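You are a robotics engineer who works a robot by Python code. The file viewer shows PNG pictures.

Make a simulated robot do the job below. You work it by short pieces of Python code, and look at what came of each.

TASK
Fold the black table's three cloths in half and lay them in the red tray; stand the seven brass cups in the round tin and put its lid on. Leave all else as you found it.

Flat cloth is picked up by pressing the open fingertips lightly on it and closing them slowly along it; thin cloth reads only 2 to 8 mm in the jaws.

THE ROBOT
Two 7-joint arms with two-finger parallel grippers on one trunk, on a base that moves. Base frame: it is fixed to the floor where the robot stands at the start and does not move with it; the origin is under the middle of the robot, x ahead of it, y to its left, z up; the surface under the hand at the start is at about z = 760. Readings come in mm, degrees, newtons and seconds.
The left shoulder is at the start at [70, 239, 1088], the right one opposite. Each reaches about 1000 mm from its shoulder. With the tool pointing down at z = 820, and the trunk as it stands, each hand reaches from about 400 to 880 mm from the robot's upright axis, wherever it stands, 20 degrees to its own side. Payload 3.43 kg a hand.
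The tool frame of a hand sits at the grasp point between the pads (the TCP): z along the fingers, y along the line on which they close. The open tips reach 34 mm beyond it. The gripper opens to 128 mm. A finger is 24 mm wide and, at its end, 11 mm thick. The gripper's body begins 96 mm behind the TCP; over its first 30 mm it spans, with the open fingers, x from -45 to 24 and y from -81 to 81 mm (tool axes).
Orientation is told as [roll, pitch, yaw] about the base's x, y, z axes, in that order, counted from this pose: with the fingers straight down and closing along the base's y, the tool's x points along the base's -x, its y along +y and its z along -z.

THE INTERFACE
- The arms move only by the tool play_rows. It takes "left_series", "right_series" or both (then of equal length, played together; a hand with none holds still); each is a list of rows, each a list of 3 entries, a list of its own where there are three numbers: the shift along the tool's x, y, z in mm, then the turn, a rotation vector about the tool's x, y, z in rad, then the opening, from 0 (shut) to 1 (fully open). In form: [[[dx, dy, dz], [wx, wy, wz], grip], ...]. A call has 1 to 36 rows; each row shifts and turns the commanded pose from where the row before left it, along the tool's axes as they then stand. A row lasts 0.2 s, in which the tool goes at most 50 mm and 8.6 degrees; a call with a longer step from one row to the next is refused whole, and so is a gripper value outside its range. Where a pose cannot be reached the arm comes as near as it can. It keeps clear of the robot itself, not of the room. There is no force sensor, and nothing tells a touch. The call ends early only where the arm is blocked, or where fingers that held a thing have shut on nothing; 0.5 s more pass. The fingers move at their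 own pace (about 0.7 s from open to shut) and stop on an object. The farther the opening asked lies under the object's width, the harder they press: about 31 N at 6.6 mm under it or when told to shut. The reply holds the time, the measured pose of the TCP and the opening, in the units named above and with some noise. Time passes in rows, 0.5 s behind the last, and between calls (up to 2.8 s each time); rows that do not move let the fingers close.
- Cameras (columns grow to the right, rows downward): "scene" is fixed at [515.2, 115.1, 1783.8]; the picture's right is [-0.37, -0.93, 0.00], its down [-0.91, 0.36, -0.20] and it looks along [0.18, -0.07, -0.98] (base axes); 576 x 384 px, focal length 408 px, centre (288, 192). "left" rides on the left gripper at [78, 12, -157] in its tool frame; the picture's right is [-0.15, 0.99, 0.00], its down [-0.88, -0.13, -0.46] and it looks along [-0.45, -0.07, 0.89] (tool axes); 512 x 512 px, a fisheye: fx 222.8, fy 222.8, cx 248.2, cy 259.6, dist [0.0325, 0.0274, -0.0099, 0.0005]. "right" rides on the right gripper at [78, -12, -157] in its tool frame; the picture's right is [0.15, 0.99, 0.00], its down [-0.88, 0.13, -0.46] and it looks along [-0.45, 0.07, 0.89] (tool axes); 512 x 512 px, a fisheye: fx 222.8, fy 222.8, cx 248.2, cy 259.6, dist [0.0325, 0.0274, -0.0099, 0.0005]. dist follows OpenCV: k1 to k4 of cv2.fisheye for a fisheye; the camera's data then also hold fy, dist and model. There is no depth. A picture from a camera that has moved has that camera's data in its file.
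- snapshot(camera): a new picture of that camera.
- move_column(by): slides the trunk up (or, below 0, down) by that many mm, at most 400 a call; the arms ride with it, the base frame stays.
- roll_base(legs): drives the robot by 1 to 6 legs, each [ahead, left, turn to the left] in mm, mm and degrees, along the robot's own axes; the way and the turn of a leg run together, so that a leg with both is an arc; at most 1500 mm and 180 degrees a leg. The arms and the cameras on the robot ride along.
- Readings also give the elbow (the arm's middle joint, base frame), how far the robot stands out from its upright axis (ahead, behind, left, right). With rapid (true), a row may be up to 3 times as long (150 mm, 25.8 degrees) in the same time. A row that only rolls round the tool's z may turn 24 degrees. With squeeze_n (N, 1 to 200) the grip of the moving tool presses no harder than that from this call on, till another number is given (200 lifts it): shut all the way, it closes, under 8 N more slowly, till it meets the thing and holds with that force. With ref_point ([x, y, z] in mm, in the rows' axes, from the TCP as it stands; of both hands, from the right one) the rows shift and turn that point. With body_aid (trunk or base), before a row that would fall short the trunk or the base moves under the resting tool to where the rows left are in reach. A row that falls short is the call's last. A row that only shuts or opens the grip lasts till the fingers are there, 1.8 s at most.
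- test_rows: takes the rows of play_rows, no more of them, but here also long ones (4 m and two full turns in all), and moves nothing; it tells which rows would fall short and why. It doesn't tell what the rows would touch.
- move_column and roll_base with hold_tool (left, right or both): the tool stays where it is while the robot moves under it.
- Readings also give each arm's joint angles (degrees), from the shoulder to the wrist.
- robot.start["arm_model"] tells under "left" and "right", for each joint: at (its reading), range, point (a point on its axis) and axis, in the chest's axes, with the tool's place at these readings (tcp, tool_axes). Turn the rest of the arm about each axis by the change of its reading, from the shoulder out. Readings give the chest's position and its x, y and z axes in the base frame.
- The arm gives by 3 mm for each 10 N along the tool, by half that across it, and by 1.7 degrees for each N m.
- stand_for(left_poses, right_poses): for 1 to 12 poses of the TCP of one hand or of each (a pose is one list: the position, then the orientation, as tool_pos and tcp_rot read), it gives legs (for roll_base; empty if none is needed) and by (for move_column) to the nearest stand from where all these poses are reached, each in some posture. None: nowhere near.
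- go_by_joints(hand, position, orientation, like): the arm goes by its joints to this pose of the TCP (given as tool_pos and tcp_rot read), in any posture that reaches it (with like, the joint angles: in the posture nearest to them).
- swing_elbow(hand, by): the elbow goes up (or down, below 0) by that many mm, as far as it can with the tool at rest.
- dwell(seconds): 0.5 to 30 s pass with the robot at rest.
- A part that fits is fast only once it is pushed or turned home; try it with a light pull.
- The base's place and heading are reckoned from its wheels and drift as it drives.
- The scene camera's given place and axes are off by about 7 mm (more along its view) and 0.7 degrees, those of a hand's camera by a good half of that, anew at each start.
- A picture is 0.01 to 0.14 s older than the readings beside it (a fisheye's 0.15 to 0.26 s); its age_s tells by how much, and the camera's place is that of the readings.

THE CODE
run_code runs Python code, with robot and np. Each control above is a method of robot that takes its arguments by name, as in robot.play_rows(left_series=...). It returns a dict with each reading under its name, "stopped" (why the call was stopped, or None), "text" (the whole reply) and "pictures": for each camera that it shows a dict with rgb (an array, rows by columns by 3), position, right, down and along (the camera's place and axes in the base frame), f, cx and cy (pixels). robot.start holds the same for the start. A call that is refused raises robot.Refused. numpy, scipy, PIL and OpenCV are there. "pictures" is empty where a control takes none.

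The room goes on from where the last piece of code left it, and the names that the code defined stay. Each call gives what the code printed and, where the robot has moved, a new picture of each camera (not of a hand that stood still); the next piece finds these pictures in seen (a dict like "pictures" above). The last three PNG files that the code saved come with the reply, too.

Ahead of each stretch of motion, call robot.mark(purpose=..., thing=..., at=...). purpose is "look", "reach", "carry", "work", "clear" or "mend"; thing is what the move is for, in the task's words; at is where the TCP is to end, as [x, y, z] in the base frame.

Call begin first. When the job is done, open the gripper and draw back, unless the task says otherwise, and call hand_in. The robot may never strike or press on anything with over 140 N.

Request:
begin()

```text
The code runs in /workdir/runs/start0.
clock: 0.0
left_tool_pos: [621.3, 316.2, 967.3]
left_tcp_rot: [0.0, 0.0, 0.0]
left_grip_width: 128.1
left_joint angles: [102.0, 48.8, -89.7, 96.1, 98.7, -98.3, 47.8]
left_elbow: [370.0, 541.0, 1152.0]
right_tool_pos: [492.3, -172.6, 1016.8]
right_tcp_rot: [-0.1, 0.1, 0.1]
right_grip_width: 128.1
right_joint angles: [107.6, 40.6, -84.4, 118.4, -70.2, 98.3, -100.2]
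right_elbow: [399.0, -494.0, 1196.0]
trunk travel left (down, up): [-568.0, 372.0]
robot x, y, heading: [3.5, -1.3, 0.1]
stands out: [680.0, 300.0, 620.0, 570.0]
chest position: [4.5, 0.4, 1087.8]
chest axes: [[1.0, 0.0, -0.0041], [0.0, 1.0, -0.0004], [0.0041, 0.0004, 1.0]]
at 0 s; pictures: scene, right, left
```

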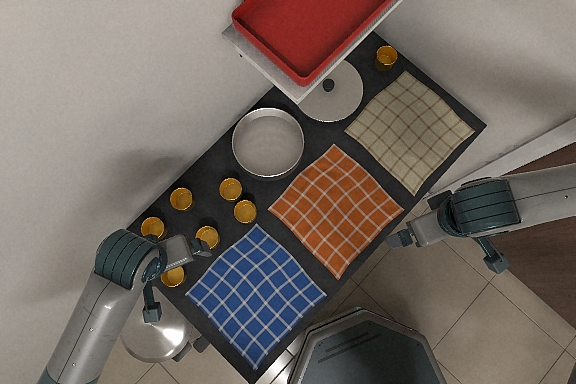

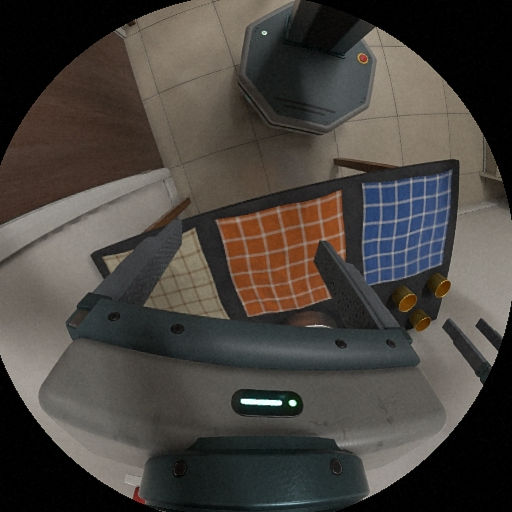

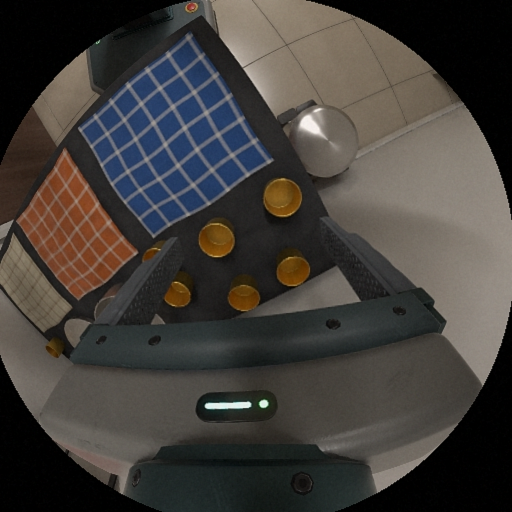

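```python
import cv2, json
from PIL import Image
print(robot.start.keys())
for k,v in robot.start['pictures'].items():
    print(k,{a:b for a,b in v.items() if a!='rgb'})
print(robot.start['arm_model'])
P0=robot.start['pictures']
def up(rgb,name,box=None,s=3):
    im=Image.fromarray(np.asarray(rgb,dtype=np.uint8))
    if box: im=im.crop(box)
    im=im.resize((int(im.width*s),int(im.height*s)),Image.LANCZOS); im.save(name)
up(P0['scene']['rgb'],'a.png',(100,0,520,384),3.5)
up(P0['left']['rgb'],'b.png',None,2.5)
up(P0['right']['rgb'],'c.png',None,2.5)
```

```text
dict_keys(['stopped', 'text', 'clock', 'left_tool_pos', 'left_tcp_rot', 'left_grip_width', 'left_joint angles', 'left_elbow', 'right_tool_pos', 'right_tcp_rot', 'right_grip_width', 'right_joint angles', 'right_elbow', 'trunk travel left (down, up)', 'robot x, y, heading', 'stands out', 'chest position', 'chest axes', 'pictures', 'arm_model'])
scene {'position': array([ 515.2,  115.1, 1783.8]), 'right': array([-0.3697, -0.9292,  0.    ]), 'down': array([-0.9109,  0.3624, -0.1971]), 'along': array([ 0.1832, -0.0729, -0.9804]), 'f': 407.5, 'cx': 288.0, 'cy': 192.0, 'age_s': 0.117}
right {'position': array([ 416.4, -183.4, 1173.5]), 'right': array([-0.1482,  0.989 , -0.0014]), 'down': array([0.8807, 0.1325, 0.4548]), 'along': array([ 0.4499,  0.0662, -0.8906]), 'f': 222.8, 'cx': 248.2, 'cy': 259.6, 'fy': 222.8, 'dist': array([ 0.0325,  0.0274, -0.0099,  0.0005]), 'model': 'fisheye', 'age_s': 0.248}
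left {'position': array([ 543.4,  328.1, 1125.7]), 'right': array([1.478e-01, 9.890e-01, 7.000e-04]), 'down': array([ 0.8803, -0.132 ,  0.4558]), 'along': array([ 0.4509, -0.0667, -0.8901]), 'f': 222.8, 'cx': 248.2, 'cy': 259.6, 'fy': 222.8, 'dist': array([ 0.0325,  0.0274, -0.0099,  0.0005]), 'model': 'fisheye', 'age_s': 0.229}
{'left': {'at': [102.04, 48.85, -89.74, 96.08, 98.73, -98.28, 47.82], 'range': [[-66.0, 170.0], [-23.0, 147.0], [-147.0, 147.0], [2.0, 144.0], [-164.0, 164.0], [-115.0, 115.0], [-172.0, 172.0]], 'point': [[65.5, 162.9, 0.7], [65.5, 239.0, 0.7], [148.1, 335.8, 18.7], [364.9, 540.1, 66.1], [459.7, 483.2, 87.3], [611.4, 315.1, 121.2], [611.8, 315.2, 66.2]], 'axis': [[0.0, -1.0, -0.0004], [-0.2126, -0.0004, 0.9771], [-0.643, -0.7529, -0.1402], [0.2159, -0.0026, -0.9764], [-0.6626, 0.7341, -0.1485], [-0.7416, -0.6708, -0.0068], [-0.008, -0.0013, 1.0]], 'slides': [False, False, False, False, False, False, False], 'tcp': [613.3, 315.4, -114.8], 'tool_axes': [[-1.0, 0.0009, -0.008], [0.0009, 1.0, 0.0013], [0.008, 0.0013, -1.0]]}, 'right': {'at': [107.56, 40.62, -84.45, 118.44, -70.18, 98.33, -100.22], 'range': [[-66.0, 170.0], [-23.0, 147.0], [-147.0, 147.0], [2.0, 144.0], [-164.0, 164.0], [-115.0, 115.0], [-172.0, 172.0]], 'point': [[65.5, -163.7, 0.6], [65.5, -239.9, 0.5], [158.4, -323.6, 30.3], [394.3, -494.2, 109.3], [442.7, -396.2, 136.1], [482.2, -173.2, 169.3], [482.6, -173.2, 114.3]], 'axis': [[0.0, -1.0, -0.0004], [0.3057, 0.0004, -0.9521], [0.7227, -0.6512, 0.2317], [-0.3642, -0.0738, 0.9284], [0.1724, 0.9743, 0.1451], [-0.9845, 0.1753, -0.007], [0.0069, -0.001, -1.0]], 'slides': [False, False, False, False, False, False, False], 'tcp': [483.8, -173.4, -66.7], 'tool_axes': [[-1.0, -0.0021, -0.0069], [-0.0021, 1.0, -0.001], [0.0069, -0.001, -1.0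]]}}
at 0 s; pictures: a.png, b.png, c.png
```

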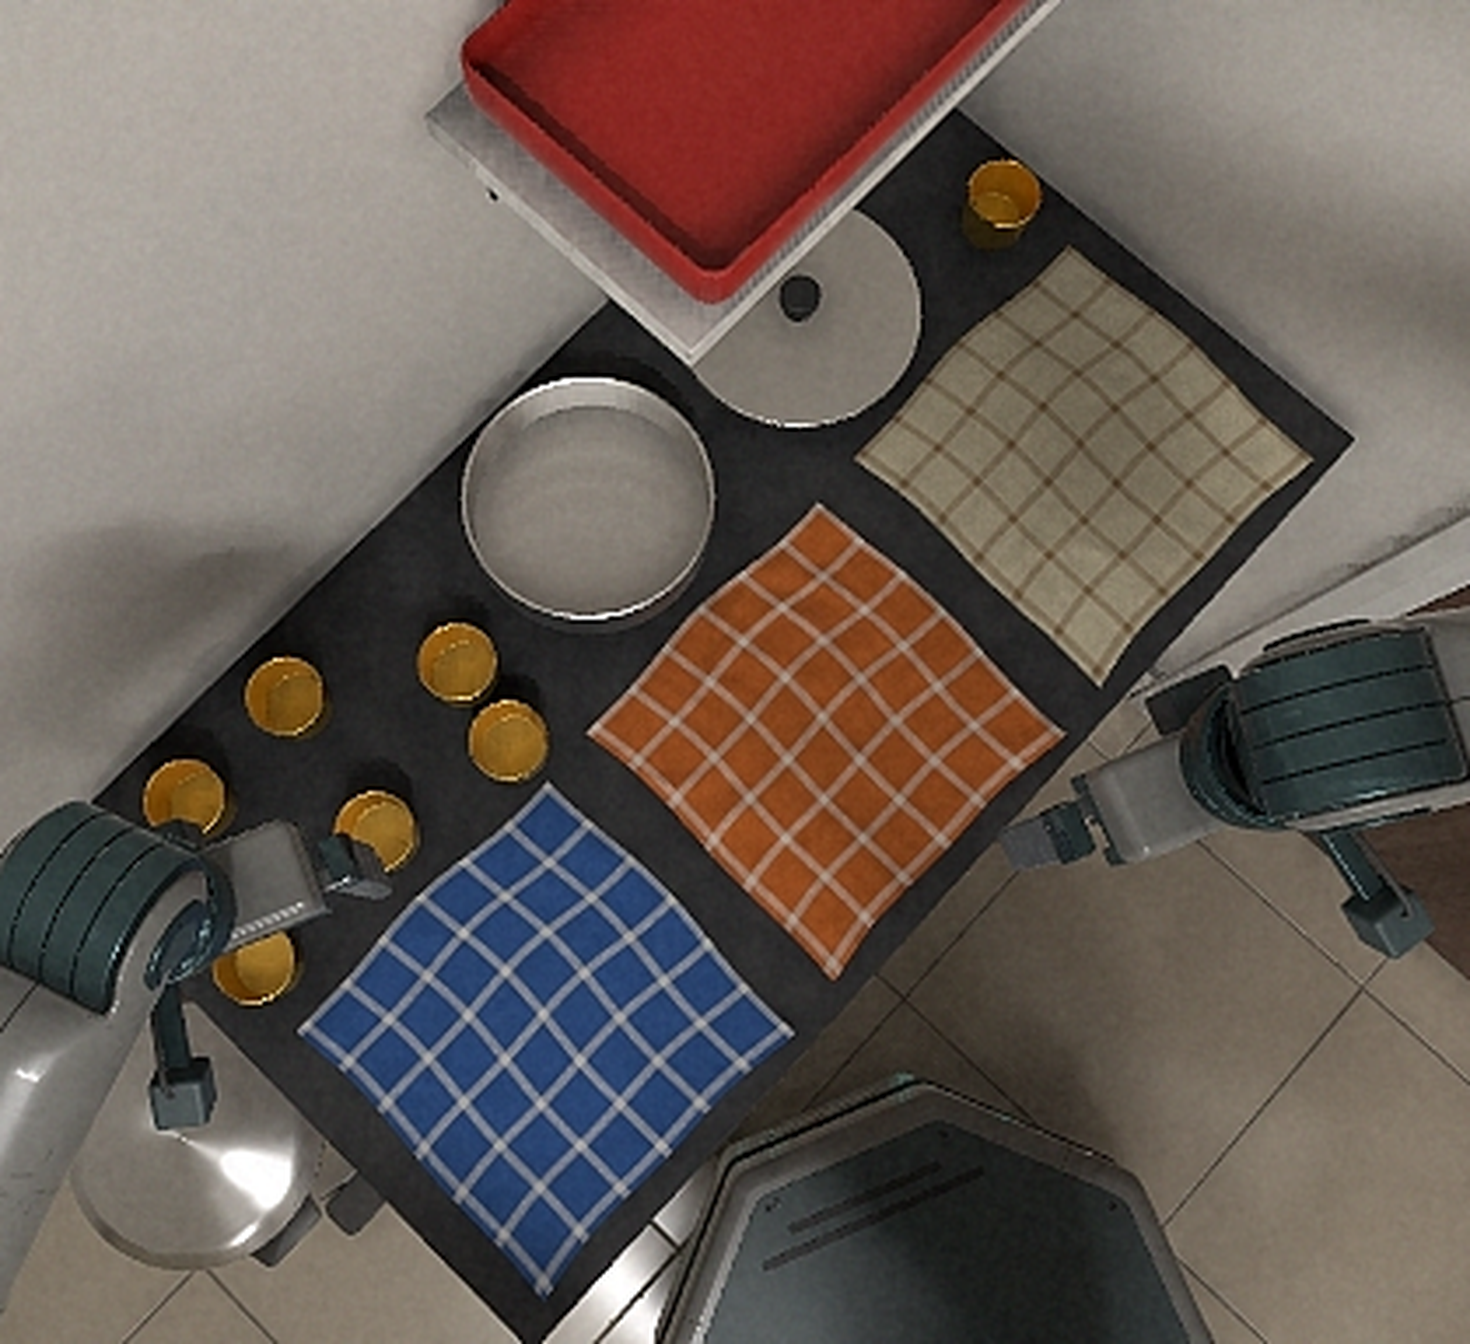

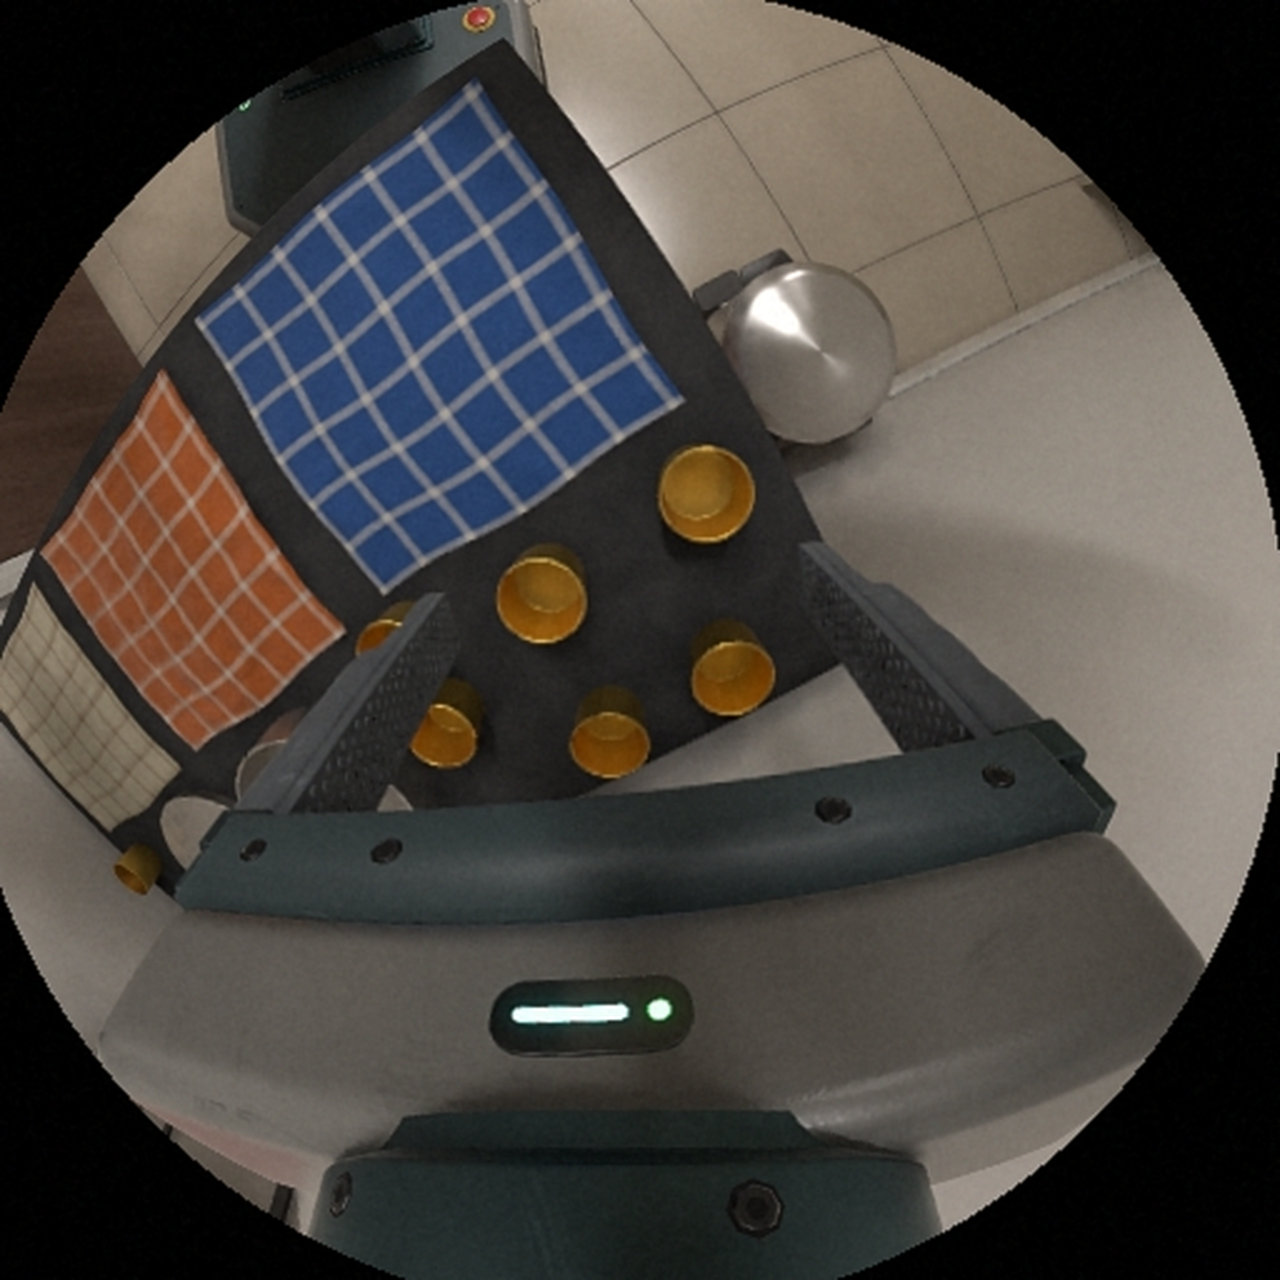

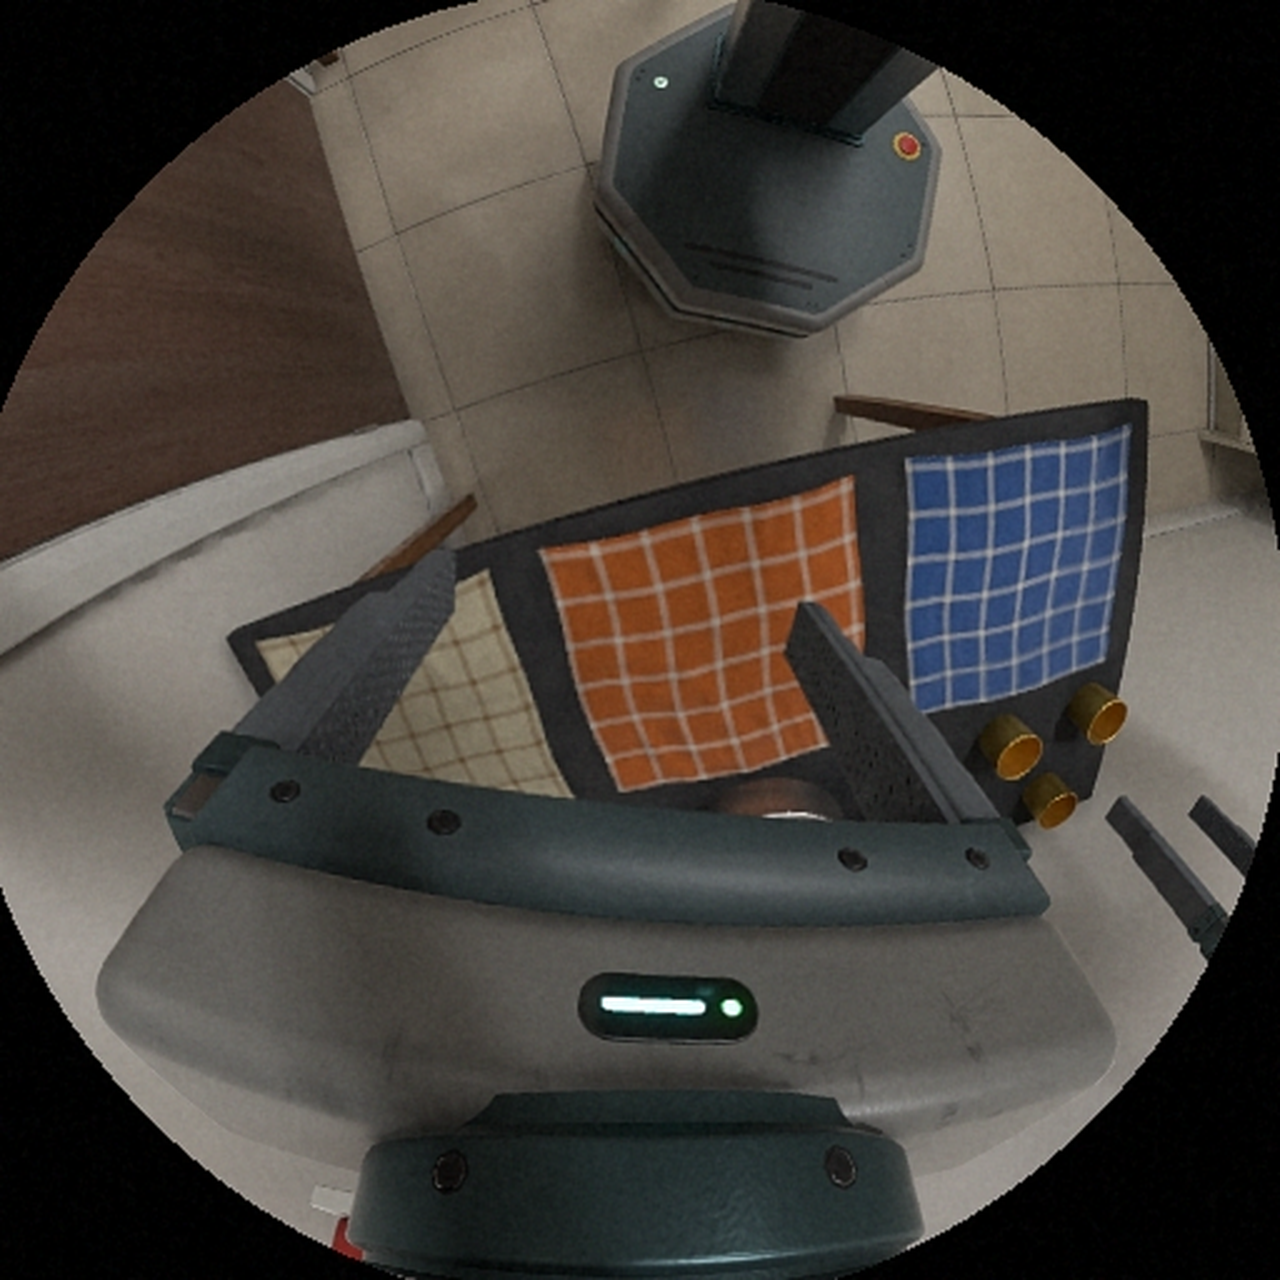

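```python
from scipy.spatial.transform import Rotation as Rot
from scipy.optimize import least_squares
np.set_printoptions(precision=1,suppress=True,linewidth=150)
def camR(c): return np.stack([c['right'],c['down'],c['along']],1)
def ray(c,u,v):
    x=(u-c['cx'])/c['f']; y=(v-c['cy'])/c.get('fy',c['f'])
    if c.get('model')=='fisheye':
        td=np.hypot(x,y); k=c['dist']; t=td
        for _ in range(20):
            f=t*(1+k[0]*t**2+k[1]*t**4+k[2]*t**6+k[3]*t**8)-td
            d=1+3*k[0]*t**2+5*k[1]*t**4+7*k[2]*t**6+9*k[3]*t**8
            t-=f/d
        s=np.sin(t)/max(td,1e-9); d=np.array([x*s,y*s,np.cos(t)])
    else: d=np.array([x,y,1.]); d/=np.linalg.norm(d)
    d=camR(c)@d
    return d/np.linalg.norm(d)
def proj(c,P):
    P=np.asarray(P,float); q=(P-c['position'])@camR(c)
    if c.get('model')=='fisheye':
        r=np.hypot(q[...,0],q[...,1]); t=np.arctan2(r,q[...,2]); k=c['dist']
        td=t*(1+k[0]*t**2+k[1]*t**4+k[2]*t**6+k[3]*t**8); s=td/np.maximum(r,1e-9)
        return np.stack([c['cx']+c['f']*q[...,0]*s,c['cy']+c['fy']*q[...,1]*s],-1)
    return np.stack([c['cx']+c['f']*q[...,0]/q[...,2],c['cy']+c['f']*q[...,1]/q[...,2]],-1)
def onz(c,u,v,z):
    d=ray(c,u,v); return c['position']+d*(z-c['position'][2])/d[2]
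def tri(obs):
    A=np.zeros((3,3));b=np.zeros(3)
    for c,u,v in obs:
        d=ray(c,u,v);M=np.eye(3)-np.outer(d,d);A+=M;b+=M@c['position']
    p=np.linalg.solve(A,b)
    return p,[np.round(proj(c,p)-[u,v],1) for c,u,v in obs]
def snap(cam,n=1):
    ims=[]
    for i in range(n):
        r=robot.snapshot(camera=cam); c=dict(r['pictures'][cam]); ims.append(np.asarray(c['rgb'],float))
    c['rgb']=np.clip(np.mean(ims,0)+.5,0,255).astype(np.uint8)
    return c
S0=snap('scene',6);L0=snap('left',4);R0=snap('right',4)
print(S0['position'],L0['position'],R0['position'])
def sa(x,y): return (100+x/3.5-.5,y/3.5-.5)
def sb(x,y): return (x/2.5-.5,y/2.5-.5)
pts={'blue_nl':[(S0,*sa(543,1298)),(L0,*sb(477,81)),(R0,*sb(1131,425))],
'blue_nr':[(S0,*sa(795,1034)),(L0,*sb(195,321)),(R0,*sb(905,458))],
'blue_fr':[(S0,*sa(548,782)),(L0,*sb(384,594)),(R0,*sb(917,714))],
'blue_fl':[(S0,*sa(298,1030)),(L0,*sb(685,401))],
'or_nl':[(S0,*sa(835,980)),(L0,*sb(163,370)),(R0,*sb(853,476))],
'or_nr':[(S0,*sa(1066,735)),(L0,*sb(41,553)),(R0,*sb(538,549))],
'or_fr':[(S0,*sa(819,503)),(L0,*sb(198,750)),(R0,*sb(620,792))],
'or_fl':[(S0,*sa(586,733)),(L0,*sb(346,632))],
'be_nl':[(S0,*sa(1101,688)),(L0,*sb(34,582)),(R0,*sb(489,570))],
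'be_nr':[(S0,*sa(1313,460)),(R0,*sb(256,641))],
'be_fl':[(S0,*sa(855,459)),(L0,*sb(181,768))],
'tab_nr':[(S0,*sa(1355,438)),(R0,*sb(227,637))],
'tab_nl':[(L0,*sb(503,39)),(R0,*sb(1147,400))],
'cupA':[(S0,*sa(254,964)),(L0,*sb(706,494)),(R0,*sb(1105,722))],
'cupB':[(S0,*sa(376,831)),(L0,*sb(541,600)),(R0,*sb(1017,757))],
'cupC':[(S0,*sa(185,798)),(L0,*sb(733,678)),(R0,*sb(1056,810))],
'cupD':[(S0,*sa(284,696)),(L0,*sb(610,744))],
'cupE':[(S0,*sa(457,662)),(L0,*sb(443,738))],
}
for k,o in pts.items():
    p,e=tri(o); print(k,p,e, onz(*o[0],760))
```

```text
[ 515.2  115.1 1783.8] [ 543.4  328.1 1125.7] [ 416.4 -183.4 1173.5]
blue_nl [331.6 270.2 763.8] [array([0.8, 2.8]), array([-0.3,  2.3]), array([0.1, 1.4])] [337.4 270.4 760. ]
blue_nr [427.3  42.8 764. ] [array([2.4, 2.1]), array([1.7, 2.2]), array([1.2, 1.5])] [433.8  46.1 760. ]
blue_fr [655.3 140.1 764.7] [array([2. , 1.9]), array([ 2.2, -0.1]), array([-0.5,  2.3])] [662.3 143.3 760. ]
blue_fl [561.6 366.  764.2] [array([0.3, 1. ]), array([0.2, 1.6])] [564.4 367.  760. ]
or_nl [450.9   2.6 764.8] [array([2.4, 2. ]), array([1.7, 2.2]), array([1.3, 1.3])] [457.3   5.7 760. ]
or_nr [ 546.9 -223.1  768.7] [array([4.1, 1.8]), array([1.8, 2.1]), array([2.9, 1.3])] [ 555.3 -218.3  760. ]
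or_fr [ 777.1 -127.3  765.5] [array([3.7, 0.7]), array([2.2, 1. ]), array([1.8, 0.8])] [ 783.7 -120.3  760. ]
or_fl [677.9 103.8 779.8] [array([1.1, 1.4]), array([1.2, 2.1])] [685.5 105.  760. ]
be_nl [ 569.6 -261.1  766.2] [array([3.7, 1.7]), array([1.5, 1.9]), array([2.5, 1.1])] [ 577.4 -256.7  760. ]
be_nr [ 677.4 -498.8  744.1] [array([ 3.5, -0.5]), array([3.4, 0.7])] [ 677.1 -480.1  760. ]
be_fl [ 793.1 -156.4  778.6] [array([1.9, 2.2]), array([1.7, 2.5])] [ 805.7 -159.1  760. ]
tab_nr [ 681.5 -539.3  739.7] [array([ 3.5, -0.3]), array([3.1, 0.9])] [ 681.1 -517.6  760. ]
tab_nl [296.7 290.3 756.5] [array([0. , 0.7]), array([ 0.4, -0.3])] [297.8 290.9 760. ]
cupA [614.6 369.9 796.7] [array([ 0.7, -0.2]), array([0.9, 0.3]), array([ 0.2, -0.1])] [618.5 381.2 760. ]
cupB [667.1 261.  798.9] [array([1.6, 0.1]), array([1.9, 0.5]), array([0.3, 0.3])] [674.9 270.3 760. ]
cupC [740.2 378.  797. ] [array([ 0.8, -0.6]), array([ 1. , -1.3]), array([0.1, 0.6])] [748.1 390.1 760. ]
cupD [776.6 287.9 811.7] [array([1.3, 0.3]), array([1.6, 0.9])] [792.5 299.9 760. ]
cupE [754.2 169.4 814. ] [array([0.8, 0.5]), array([1., 1.])] [769.6 173.9 760. ]
at 0 s; pictures: none, as the robot has not moved
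```

```python
TH=np.radians(25.4); EU=np.array([np.cos(TH),np.sin(TH),0]); EV=np.array([-np.sin(TH),np.cos(TH),0]); EZ=np.array([0,0,1.])
def T2B(u,v,z): return u*EU+v*EV+z*EZ
def B2T(p): p=np.asarray(p,float); return np.stack([p@EU,p@EV,p[...,2]],-1)
def ortho(c,z,ur=(300,1000),vr=(-850,250),s=1.3,grid=50,name=None):
    us=ur[1]-(np.arange(int((ur[1]-ur[0])*s))+.5)/s; vs=vr[1]-(np.arange(int((vr[1]-vr[0])*s))+.5)/s
    U,V=np.meshgrid(us,vs,indexing='ij'); P=U[...,None]*EU+V[...,None]*EV+z*EZ
    px=proj(c,P).astype(np.float32)
    im=cv2.remap(np.ascontiguousarray(c['rgb']),px[...,0],px[...,1],cv2.INTER_CUBIC)
    if grid:
        ov=im.copy()
        for u in range(int(np.ceil(ur[0]/grid))*grid,int(ur[1])+1,grid):
            y=int(round((ur[1]-u)*s-.5)); cv2.line(ov,(0,y),(im.shape[1],y),(0,255,255),1)
        for v in range(int(np.ceil(vr[0]/grid))*grid,int(vr[1])+1,grid):
            x=int(round((vr[1]-v)*s-.5)); cv2.line(ov,(x,0),(x,im.shape[0]),(0,255,255),1)
        im=cv2.addWeighted(im,.75,ov,.25,0)
        for u in range(int(np.ceil(ur[0]/grid))*grid,int(ur[1])+1,grid):
            y=int(round((ur[1]-u)*s-.5)); cv2.putText(im,str(u),(2,y-2),0,.4,(0,255,0),1)
        for v in range(int(np.ceil(vr[0]/grid))*grid,int(vr[1])+1,grid):
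            x=int(round((vr[1]-v)*s-.5)); cv2.putText(im,str(v),(x+1,12),0,.4,(0,255,0),1)
    if name: Image.fromarray(im).save(name)
    return im
ortho(S0,762,name='a.png')
up(S0['rgb'],'b.png',(200,0,420,130),6)
up(R0['rgb'],'c.png',(60,420,220,512),6)
```

```text
at 0 s; pictures: a.png, b.png, c.png
```

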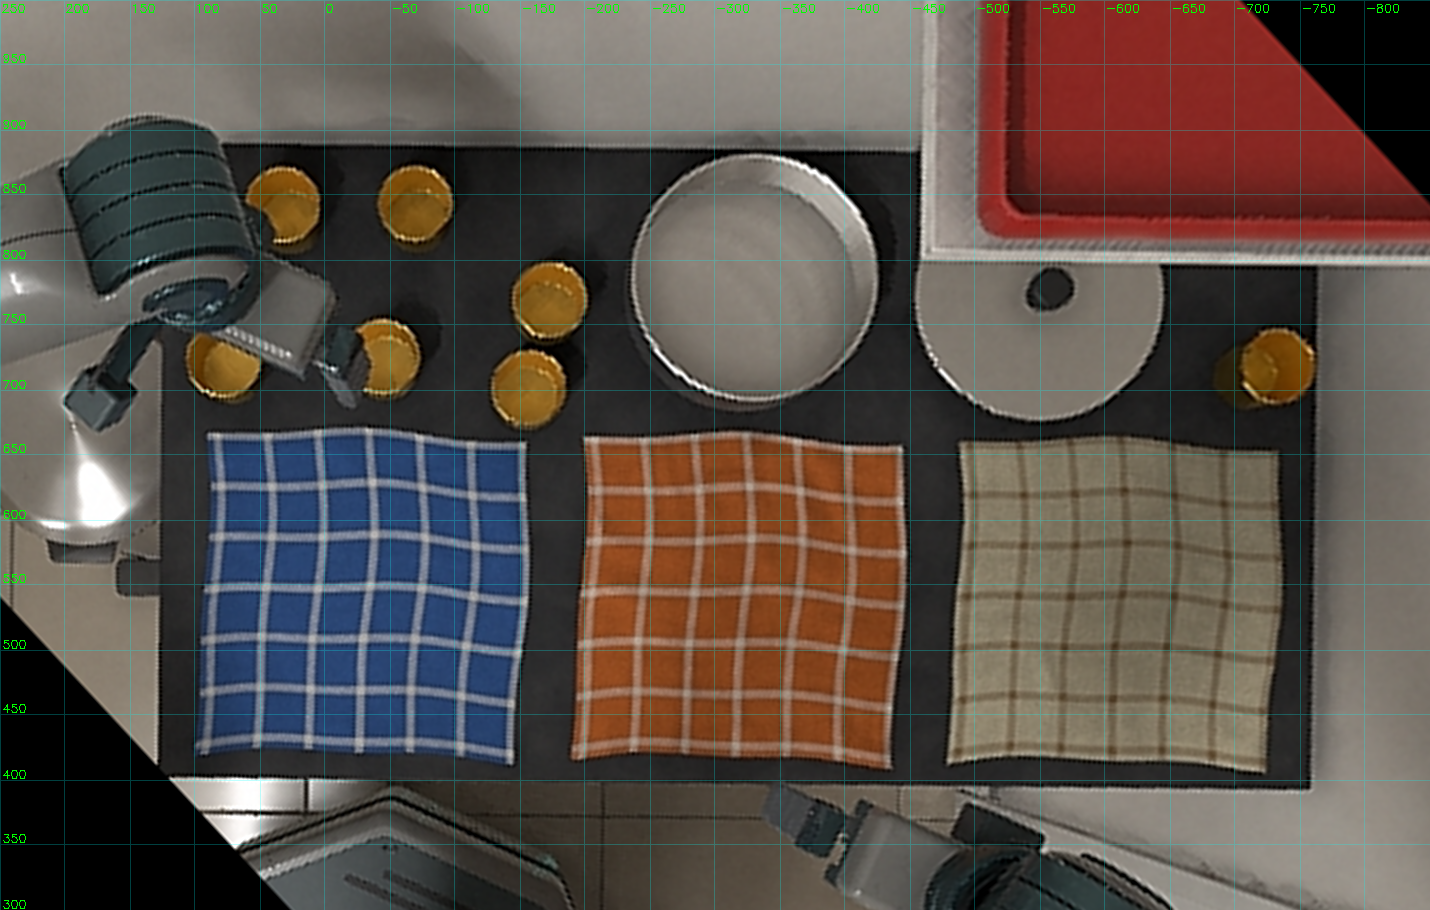

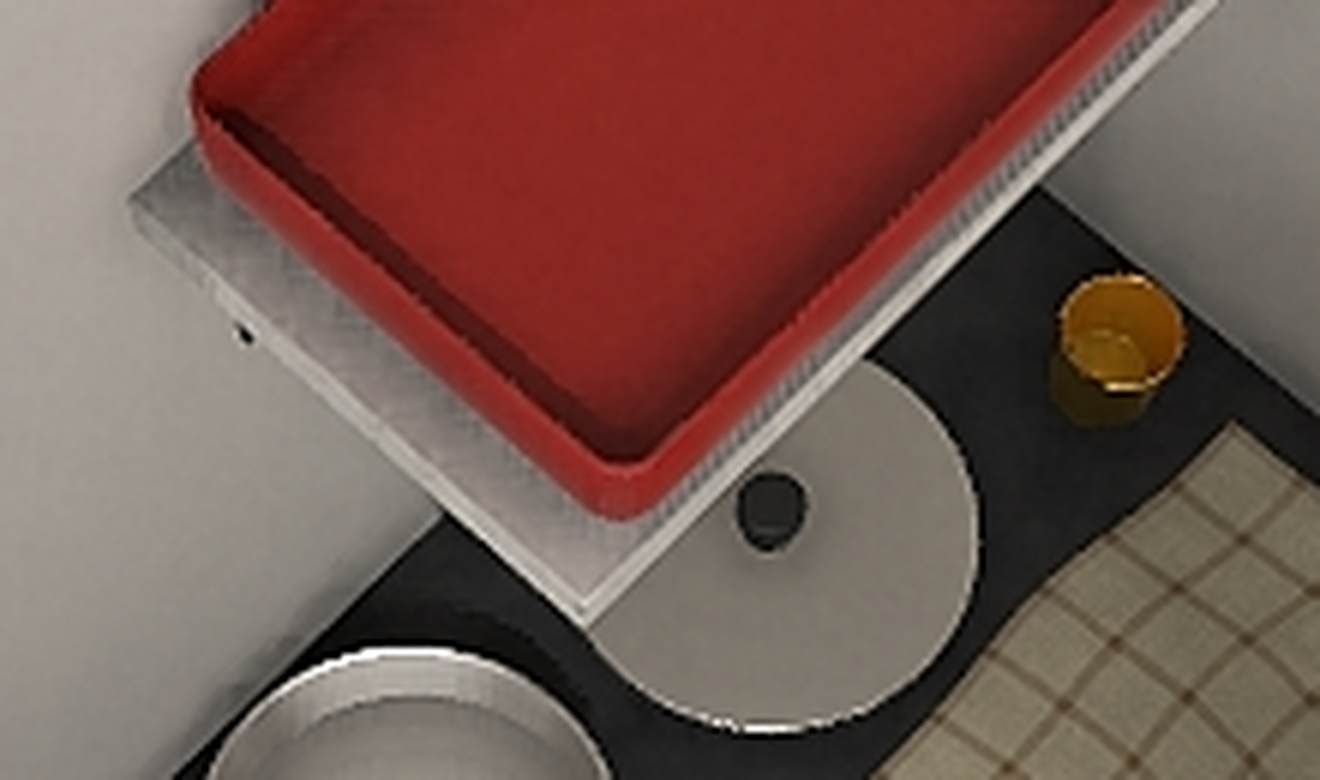

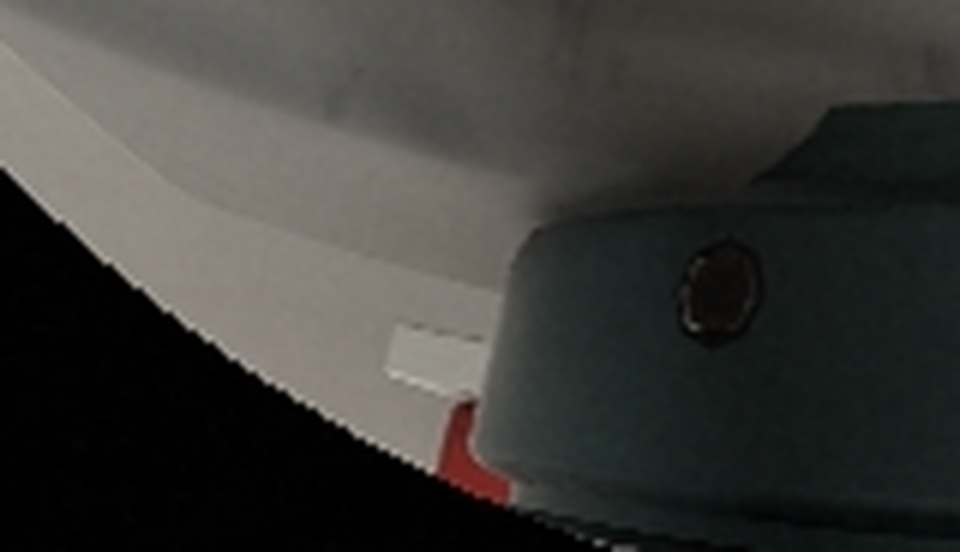

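```python
def onu(c,px,py,u):
    d=ray(c,px,py); return c['position']+d*(u-c['position']@EU)/(d@EU)
def onv(c,px,py,v):
    d=ray(c,px,py); return c['position']+d*(v-c['position']@EV)/(d@EV)
def s6(x,y): return (200+x/6-.5,y/6-.5)
for uw in (885,895,905):
    p=onu(S0,*s6(127,203),uw); print(uw,B2T(p)); z=p[2]
    print('  front corner',B2T(onz(S0,*s6(585,607),z)), B2T(onz(S0,*s6(1205,0),z)))
    uf=B2T(onz(S0,*s6(585,607),z))[0]
    print('  right cam', B2T(onu(R0,60+388/6-.5,420+372/6-.5,uf)),B2T(onu(R0,60+397/6-.5,420+325/6-.5,uf)))
print(B2T(S0['position']))
up(L0['rgb'],'c.png',(20,420,180,512),7)
up(S0['rgb'],'b.png',(200,0,420,130),6)
up(S0['rgb'],'a.png',None,2.5)
```

```text
885 [ 885.  -340.9 1134.3]
  front corner [ 700.4 -339.3 1134.3] [ 696.  -608.4 1134.3]
  right cam [ 700.4 -712.2 1133.8] [ 700.4 -713.9 1117.4]
895 [ 895.  -347.  1116.8]
  front corner [ 705.4 -345.3 1116.8] [ 700.9 -621.7 1116.8]
  right cam [ 705.4 -716.8 1133.4] [ 705.4 -718.5 1116.7]
905 [ 905.  -353.  1099.2]
  front corner [ 710.5 -351.3 1099.2] [ 705.8 -635.  1099.2]
  right cam [ 710.5 -721.3 1132.9] [ 710.5 -723.1 1116. ]
[ 514.8 -117.  1783.8]
at 0 s; pictures: c.png, b.png, a.png
```

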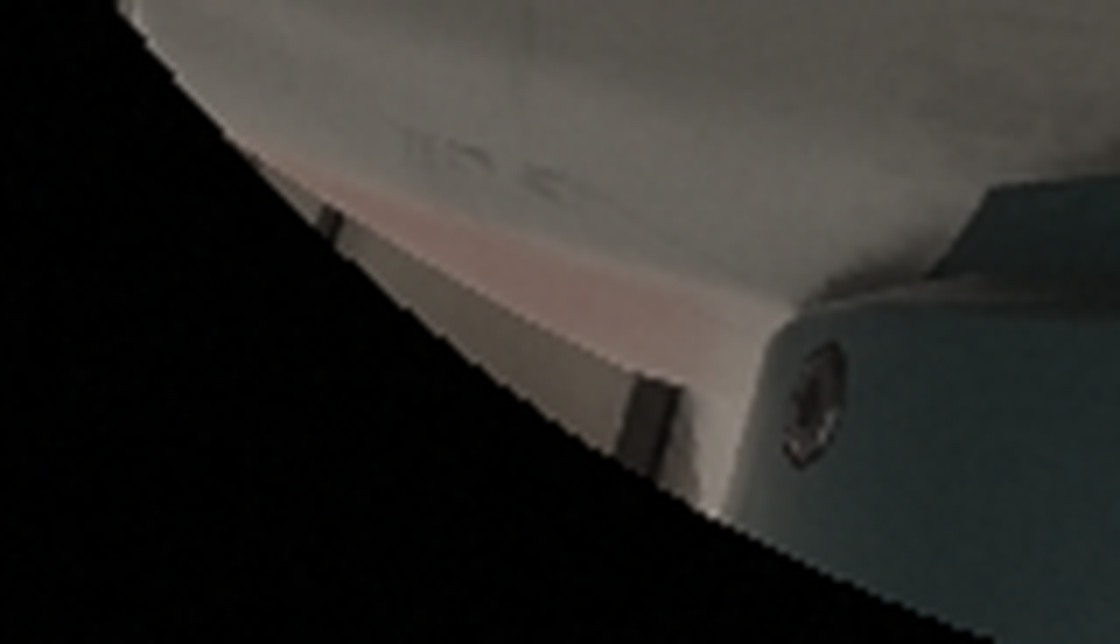

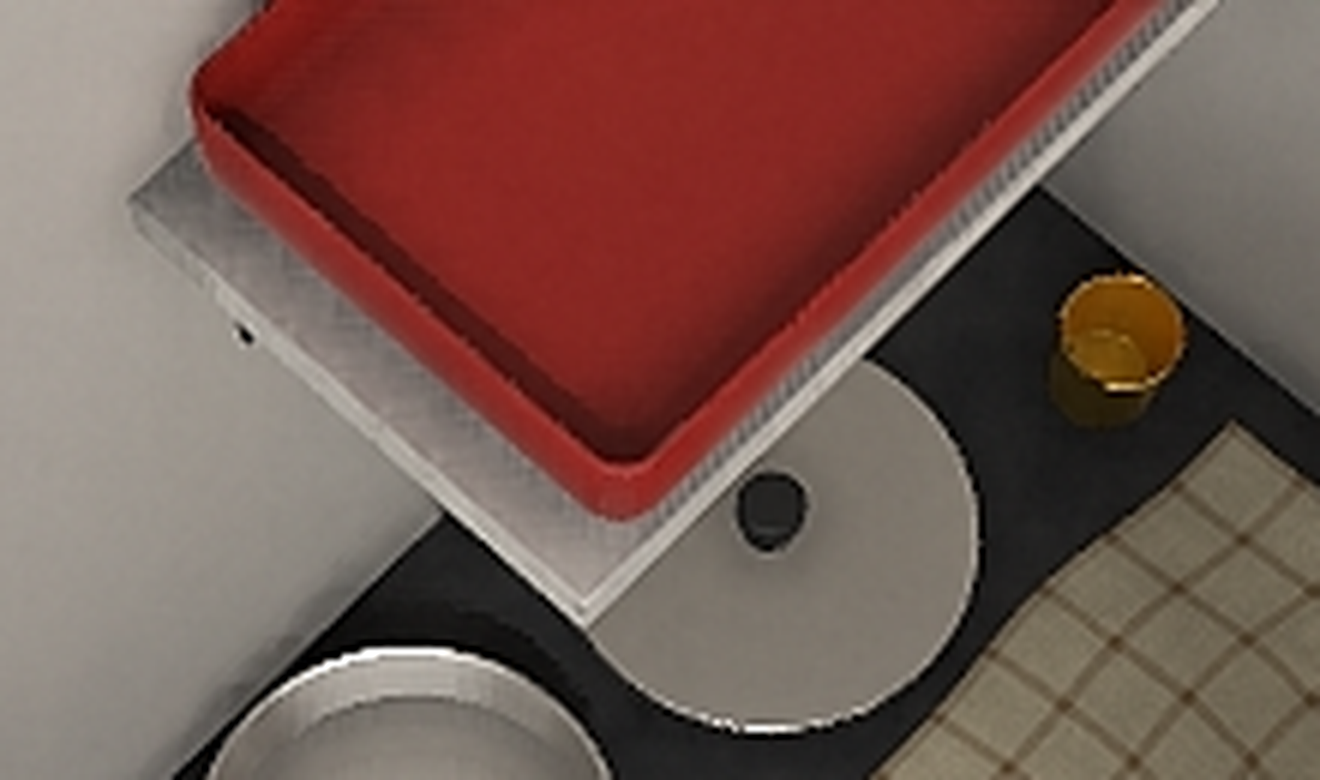

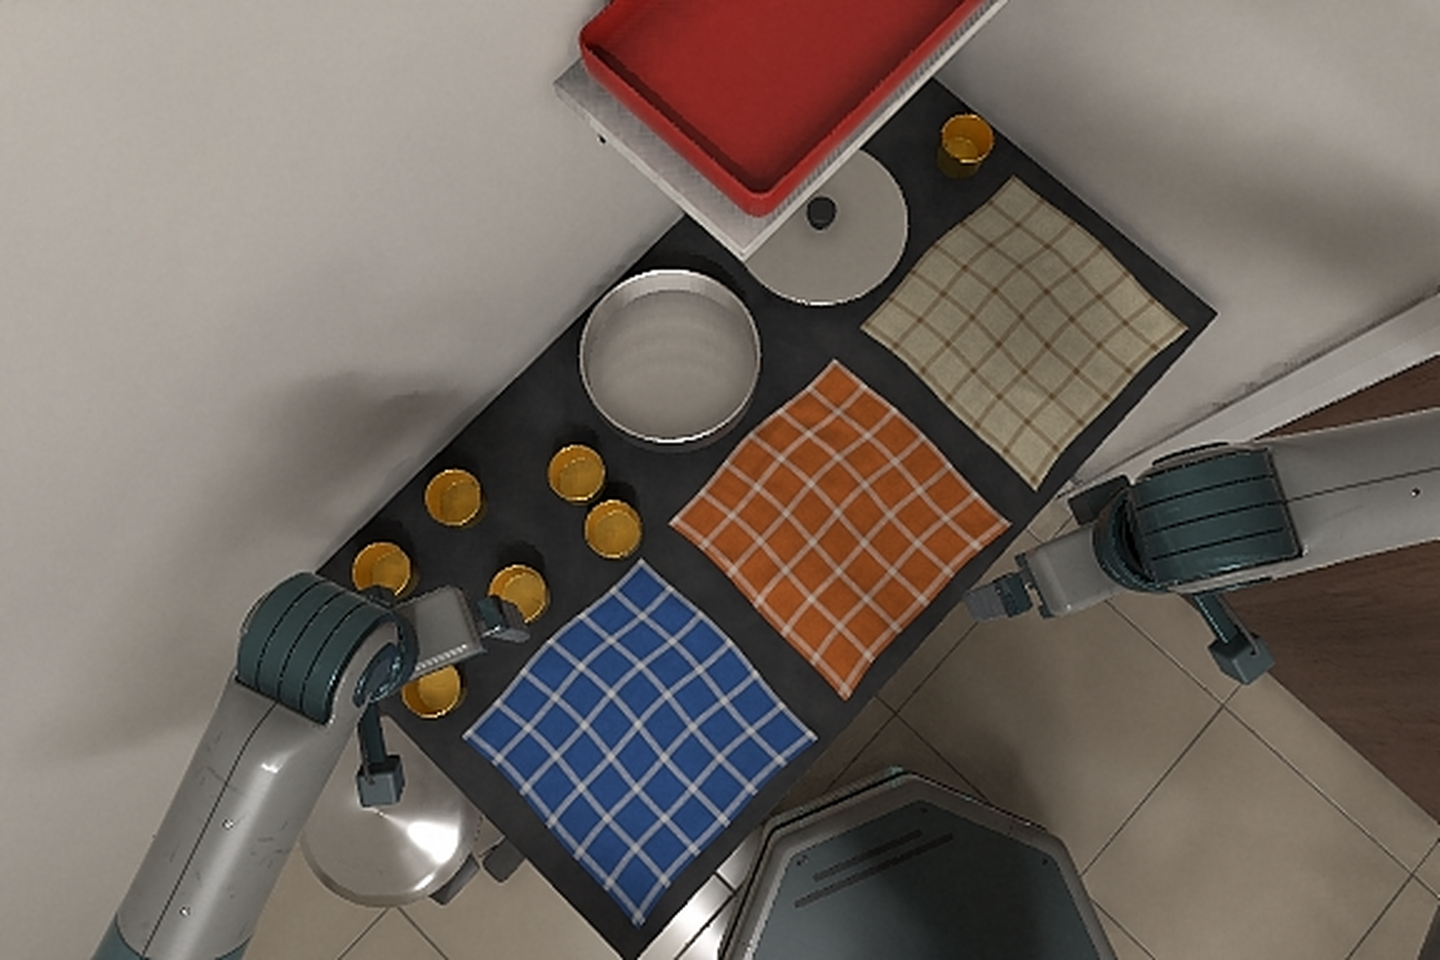

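```python
ortho(S0,1134,ur=(660,920),vr=(-720,-300),s=3,grid=20,name='a.png')
ortho(S0,1174,ur=(660,920),vr=(-720,-300),s=3,grid=20,name='b.png')
r=robot.test_rows(left_series=[[[0,0,30],[0,0,-0.5],1]],right_series=[[[0,0,30],[0,0,1.5],1]])
print({k:v for k,v in r.items() if k!='pictures'})
print(robot.start['text'])
print([m for m in dir(robot) if not m.startswith('_')])
```

```text
{'stopped': None, 'text': 'every row is in reach', 'every row is in reach': ''}
clock: 0.0
left_tool_pos: [621.3, 316.2, 967.3]
left_tcp_rot: [0.0, 0.0, 0.0]
left_grip_width: 128.1
left_joint angles: [102.0, 48.8, -89.7, 96.1, 98.7, -98.3, 47.8]
left_elbow: [370.0, 541.0, 1152.0]
right_tool_pos: [492.3, -172.6, 1016.8]
right_tcp_rot: [-0.1, 0.1, 0.1]
right_grip_width: 128.1
right_joint angles: [107.6, 40.6, -84.4, 118.4, -70.2, 98.3, -100.2]
right_elbow: [399.0, -494.0, 1196.0]
trunk travel left (down, up): [-568.0, 372.0]
robot x, y, heading: [3.5, -1.3, 0.1]
stands out: [680.0, 300.0, 620.0, 570.0]
chest position: [4.5, 0.4, 1087.8]
chest axes: [[1.0, 0.0, -0.0041], [0.0, 1.0, -0.0004], [0.0041, 0.0004, 1.0]]
['Refused', 'start']
at 0 s; pictures: scene, a.png, b.png
```

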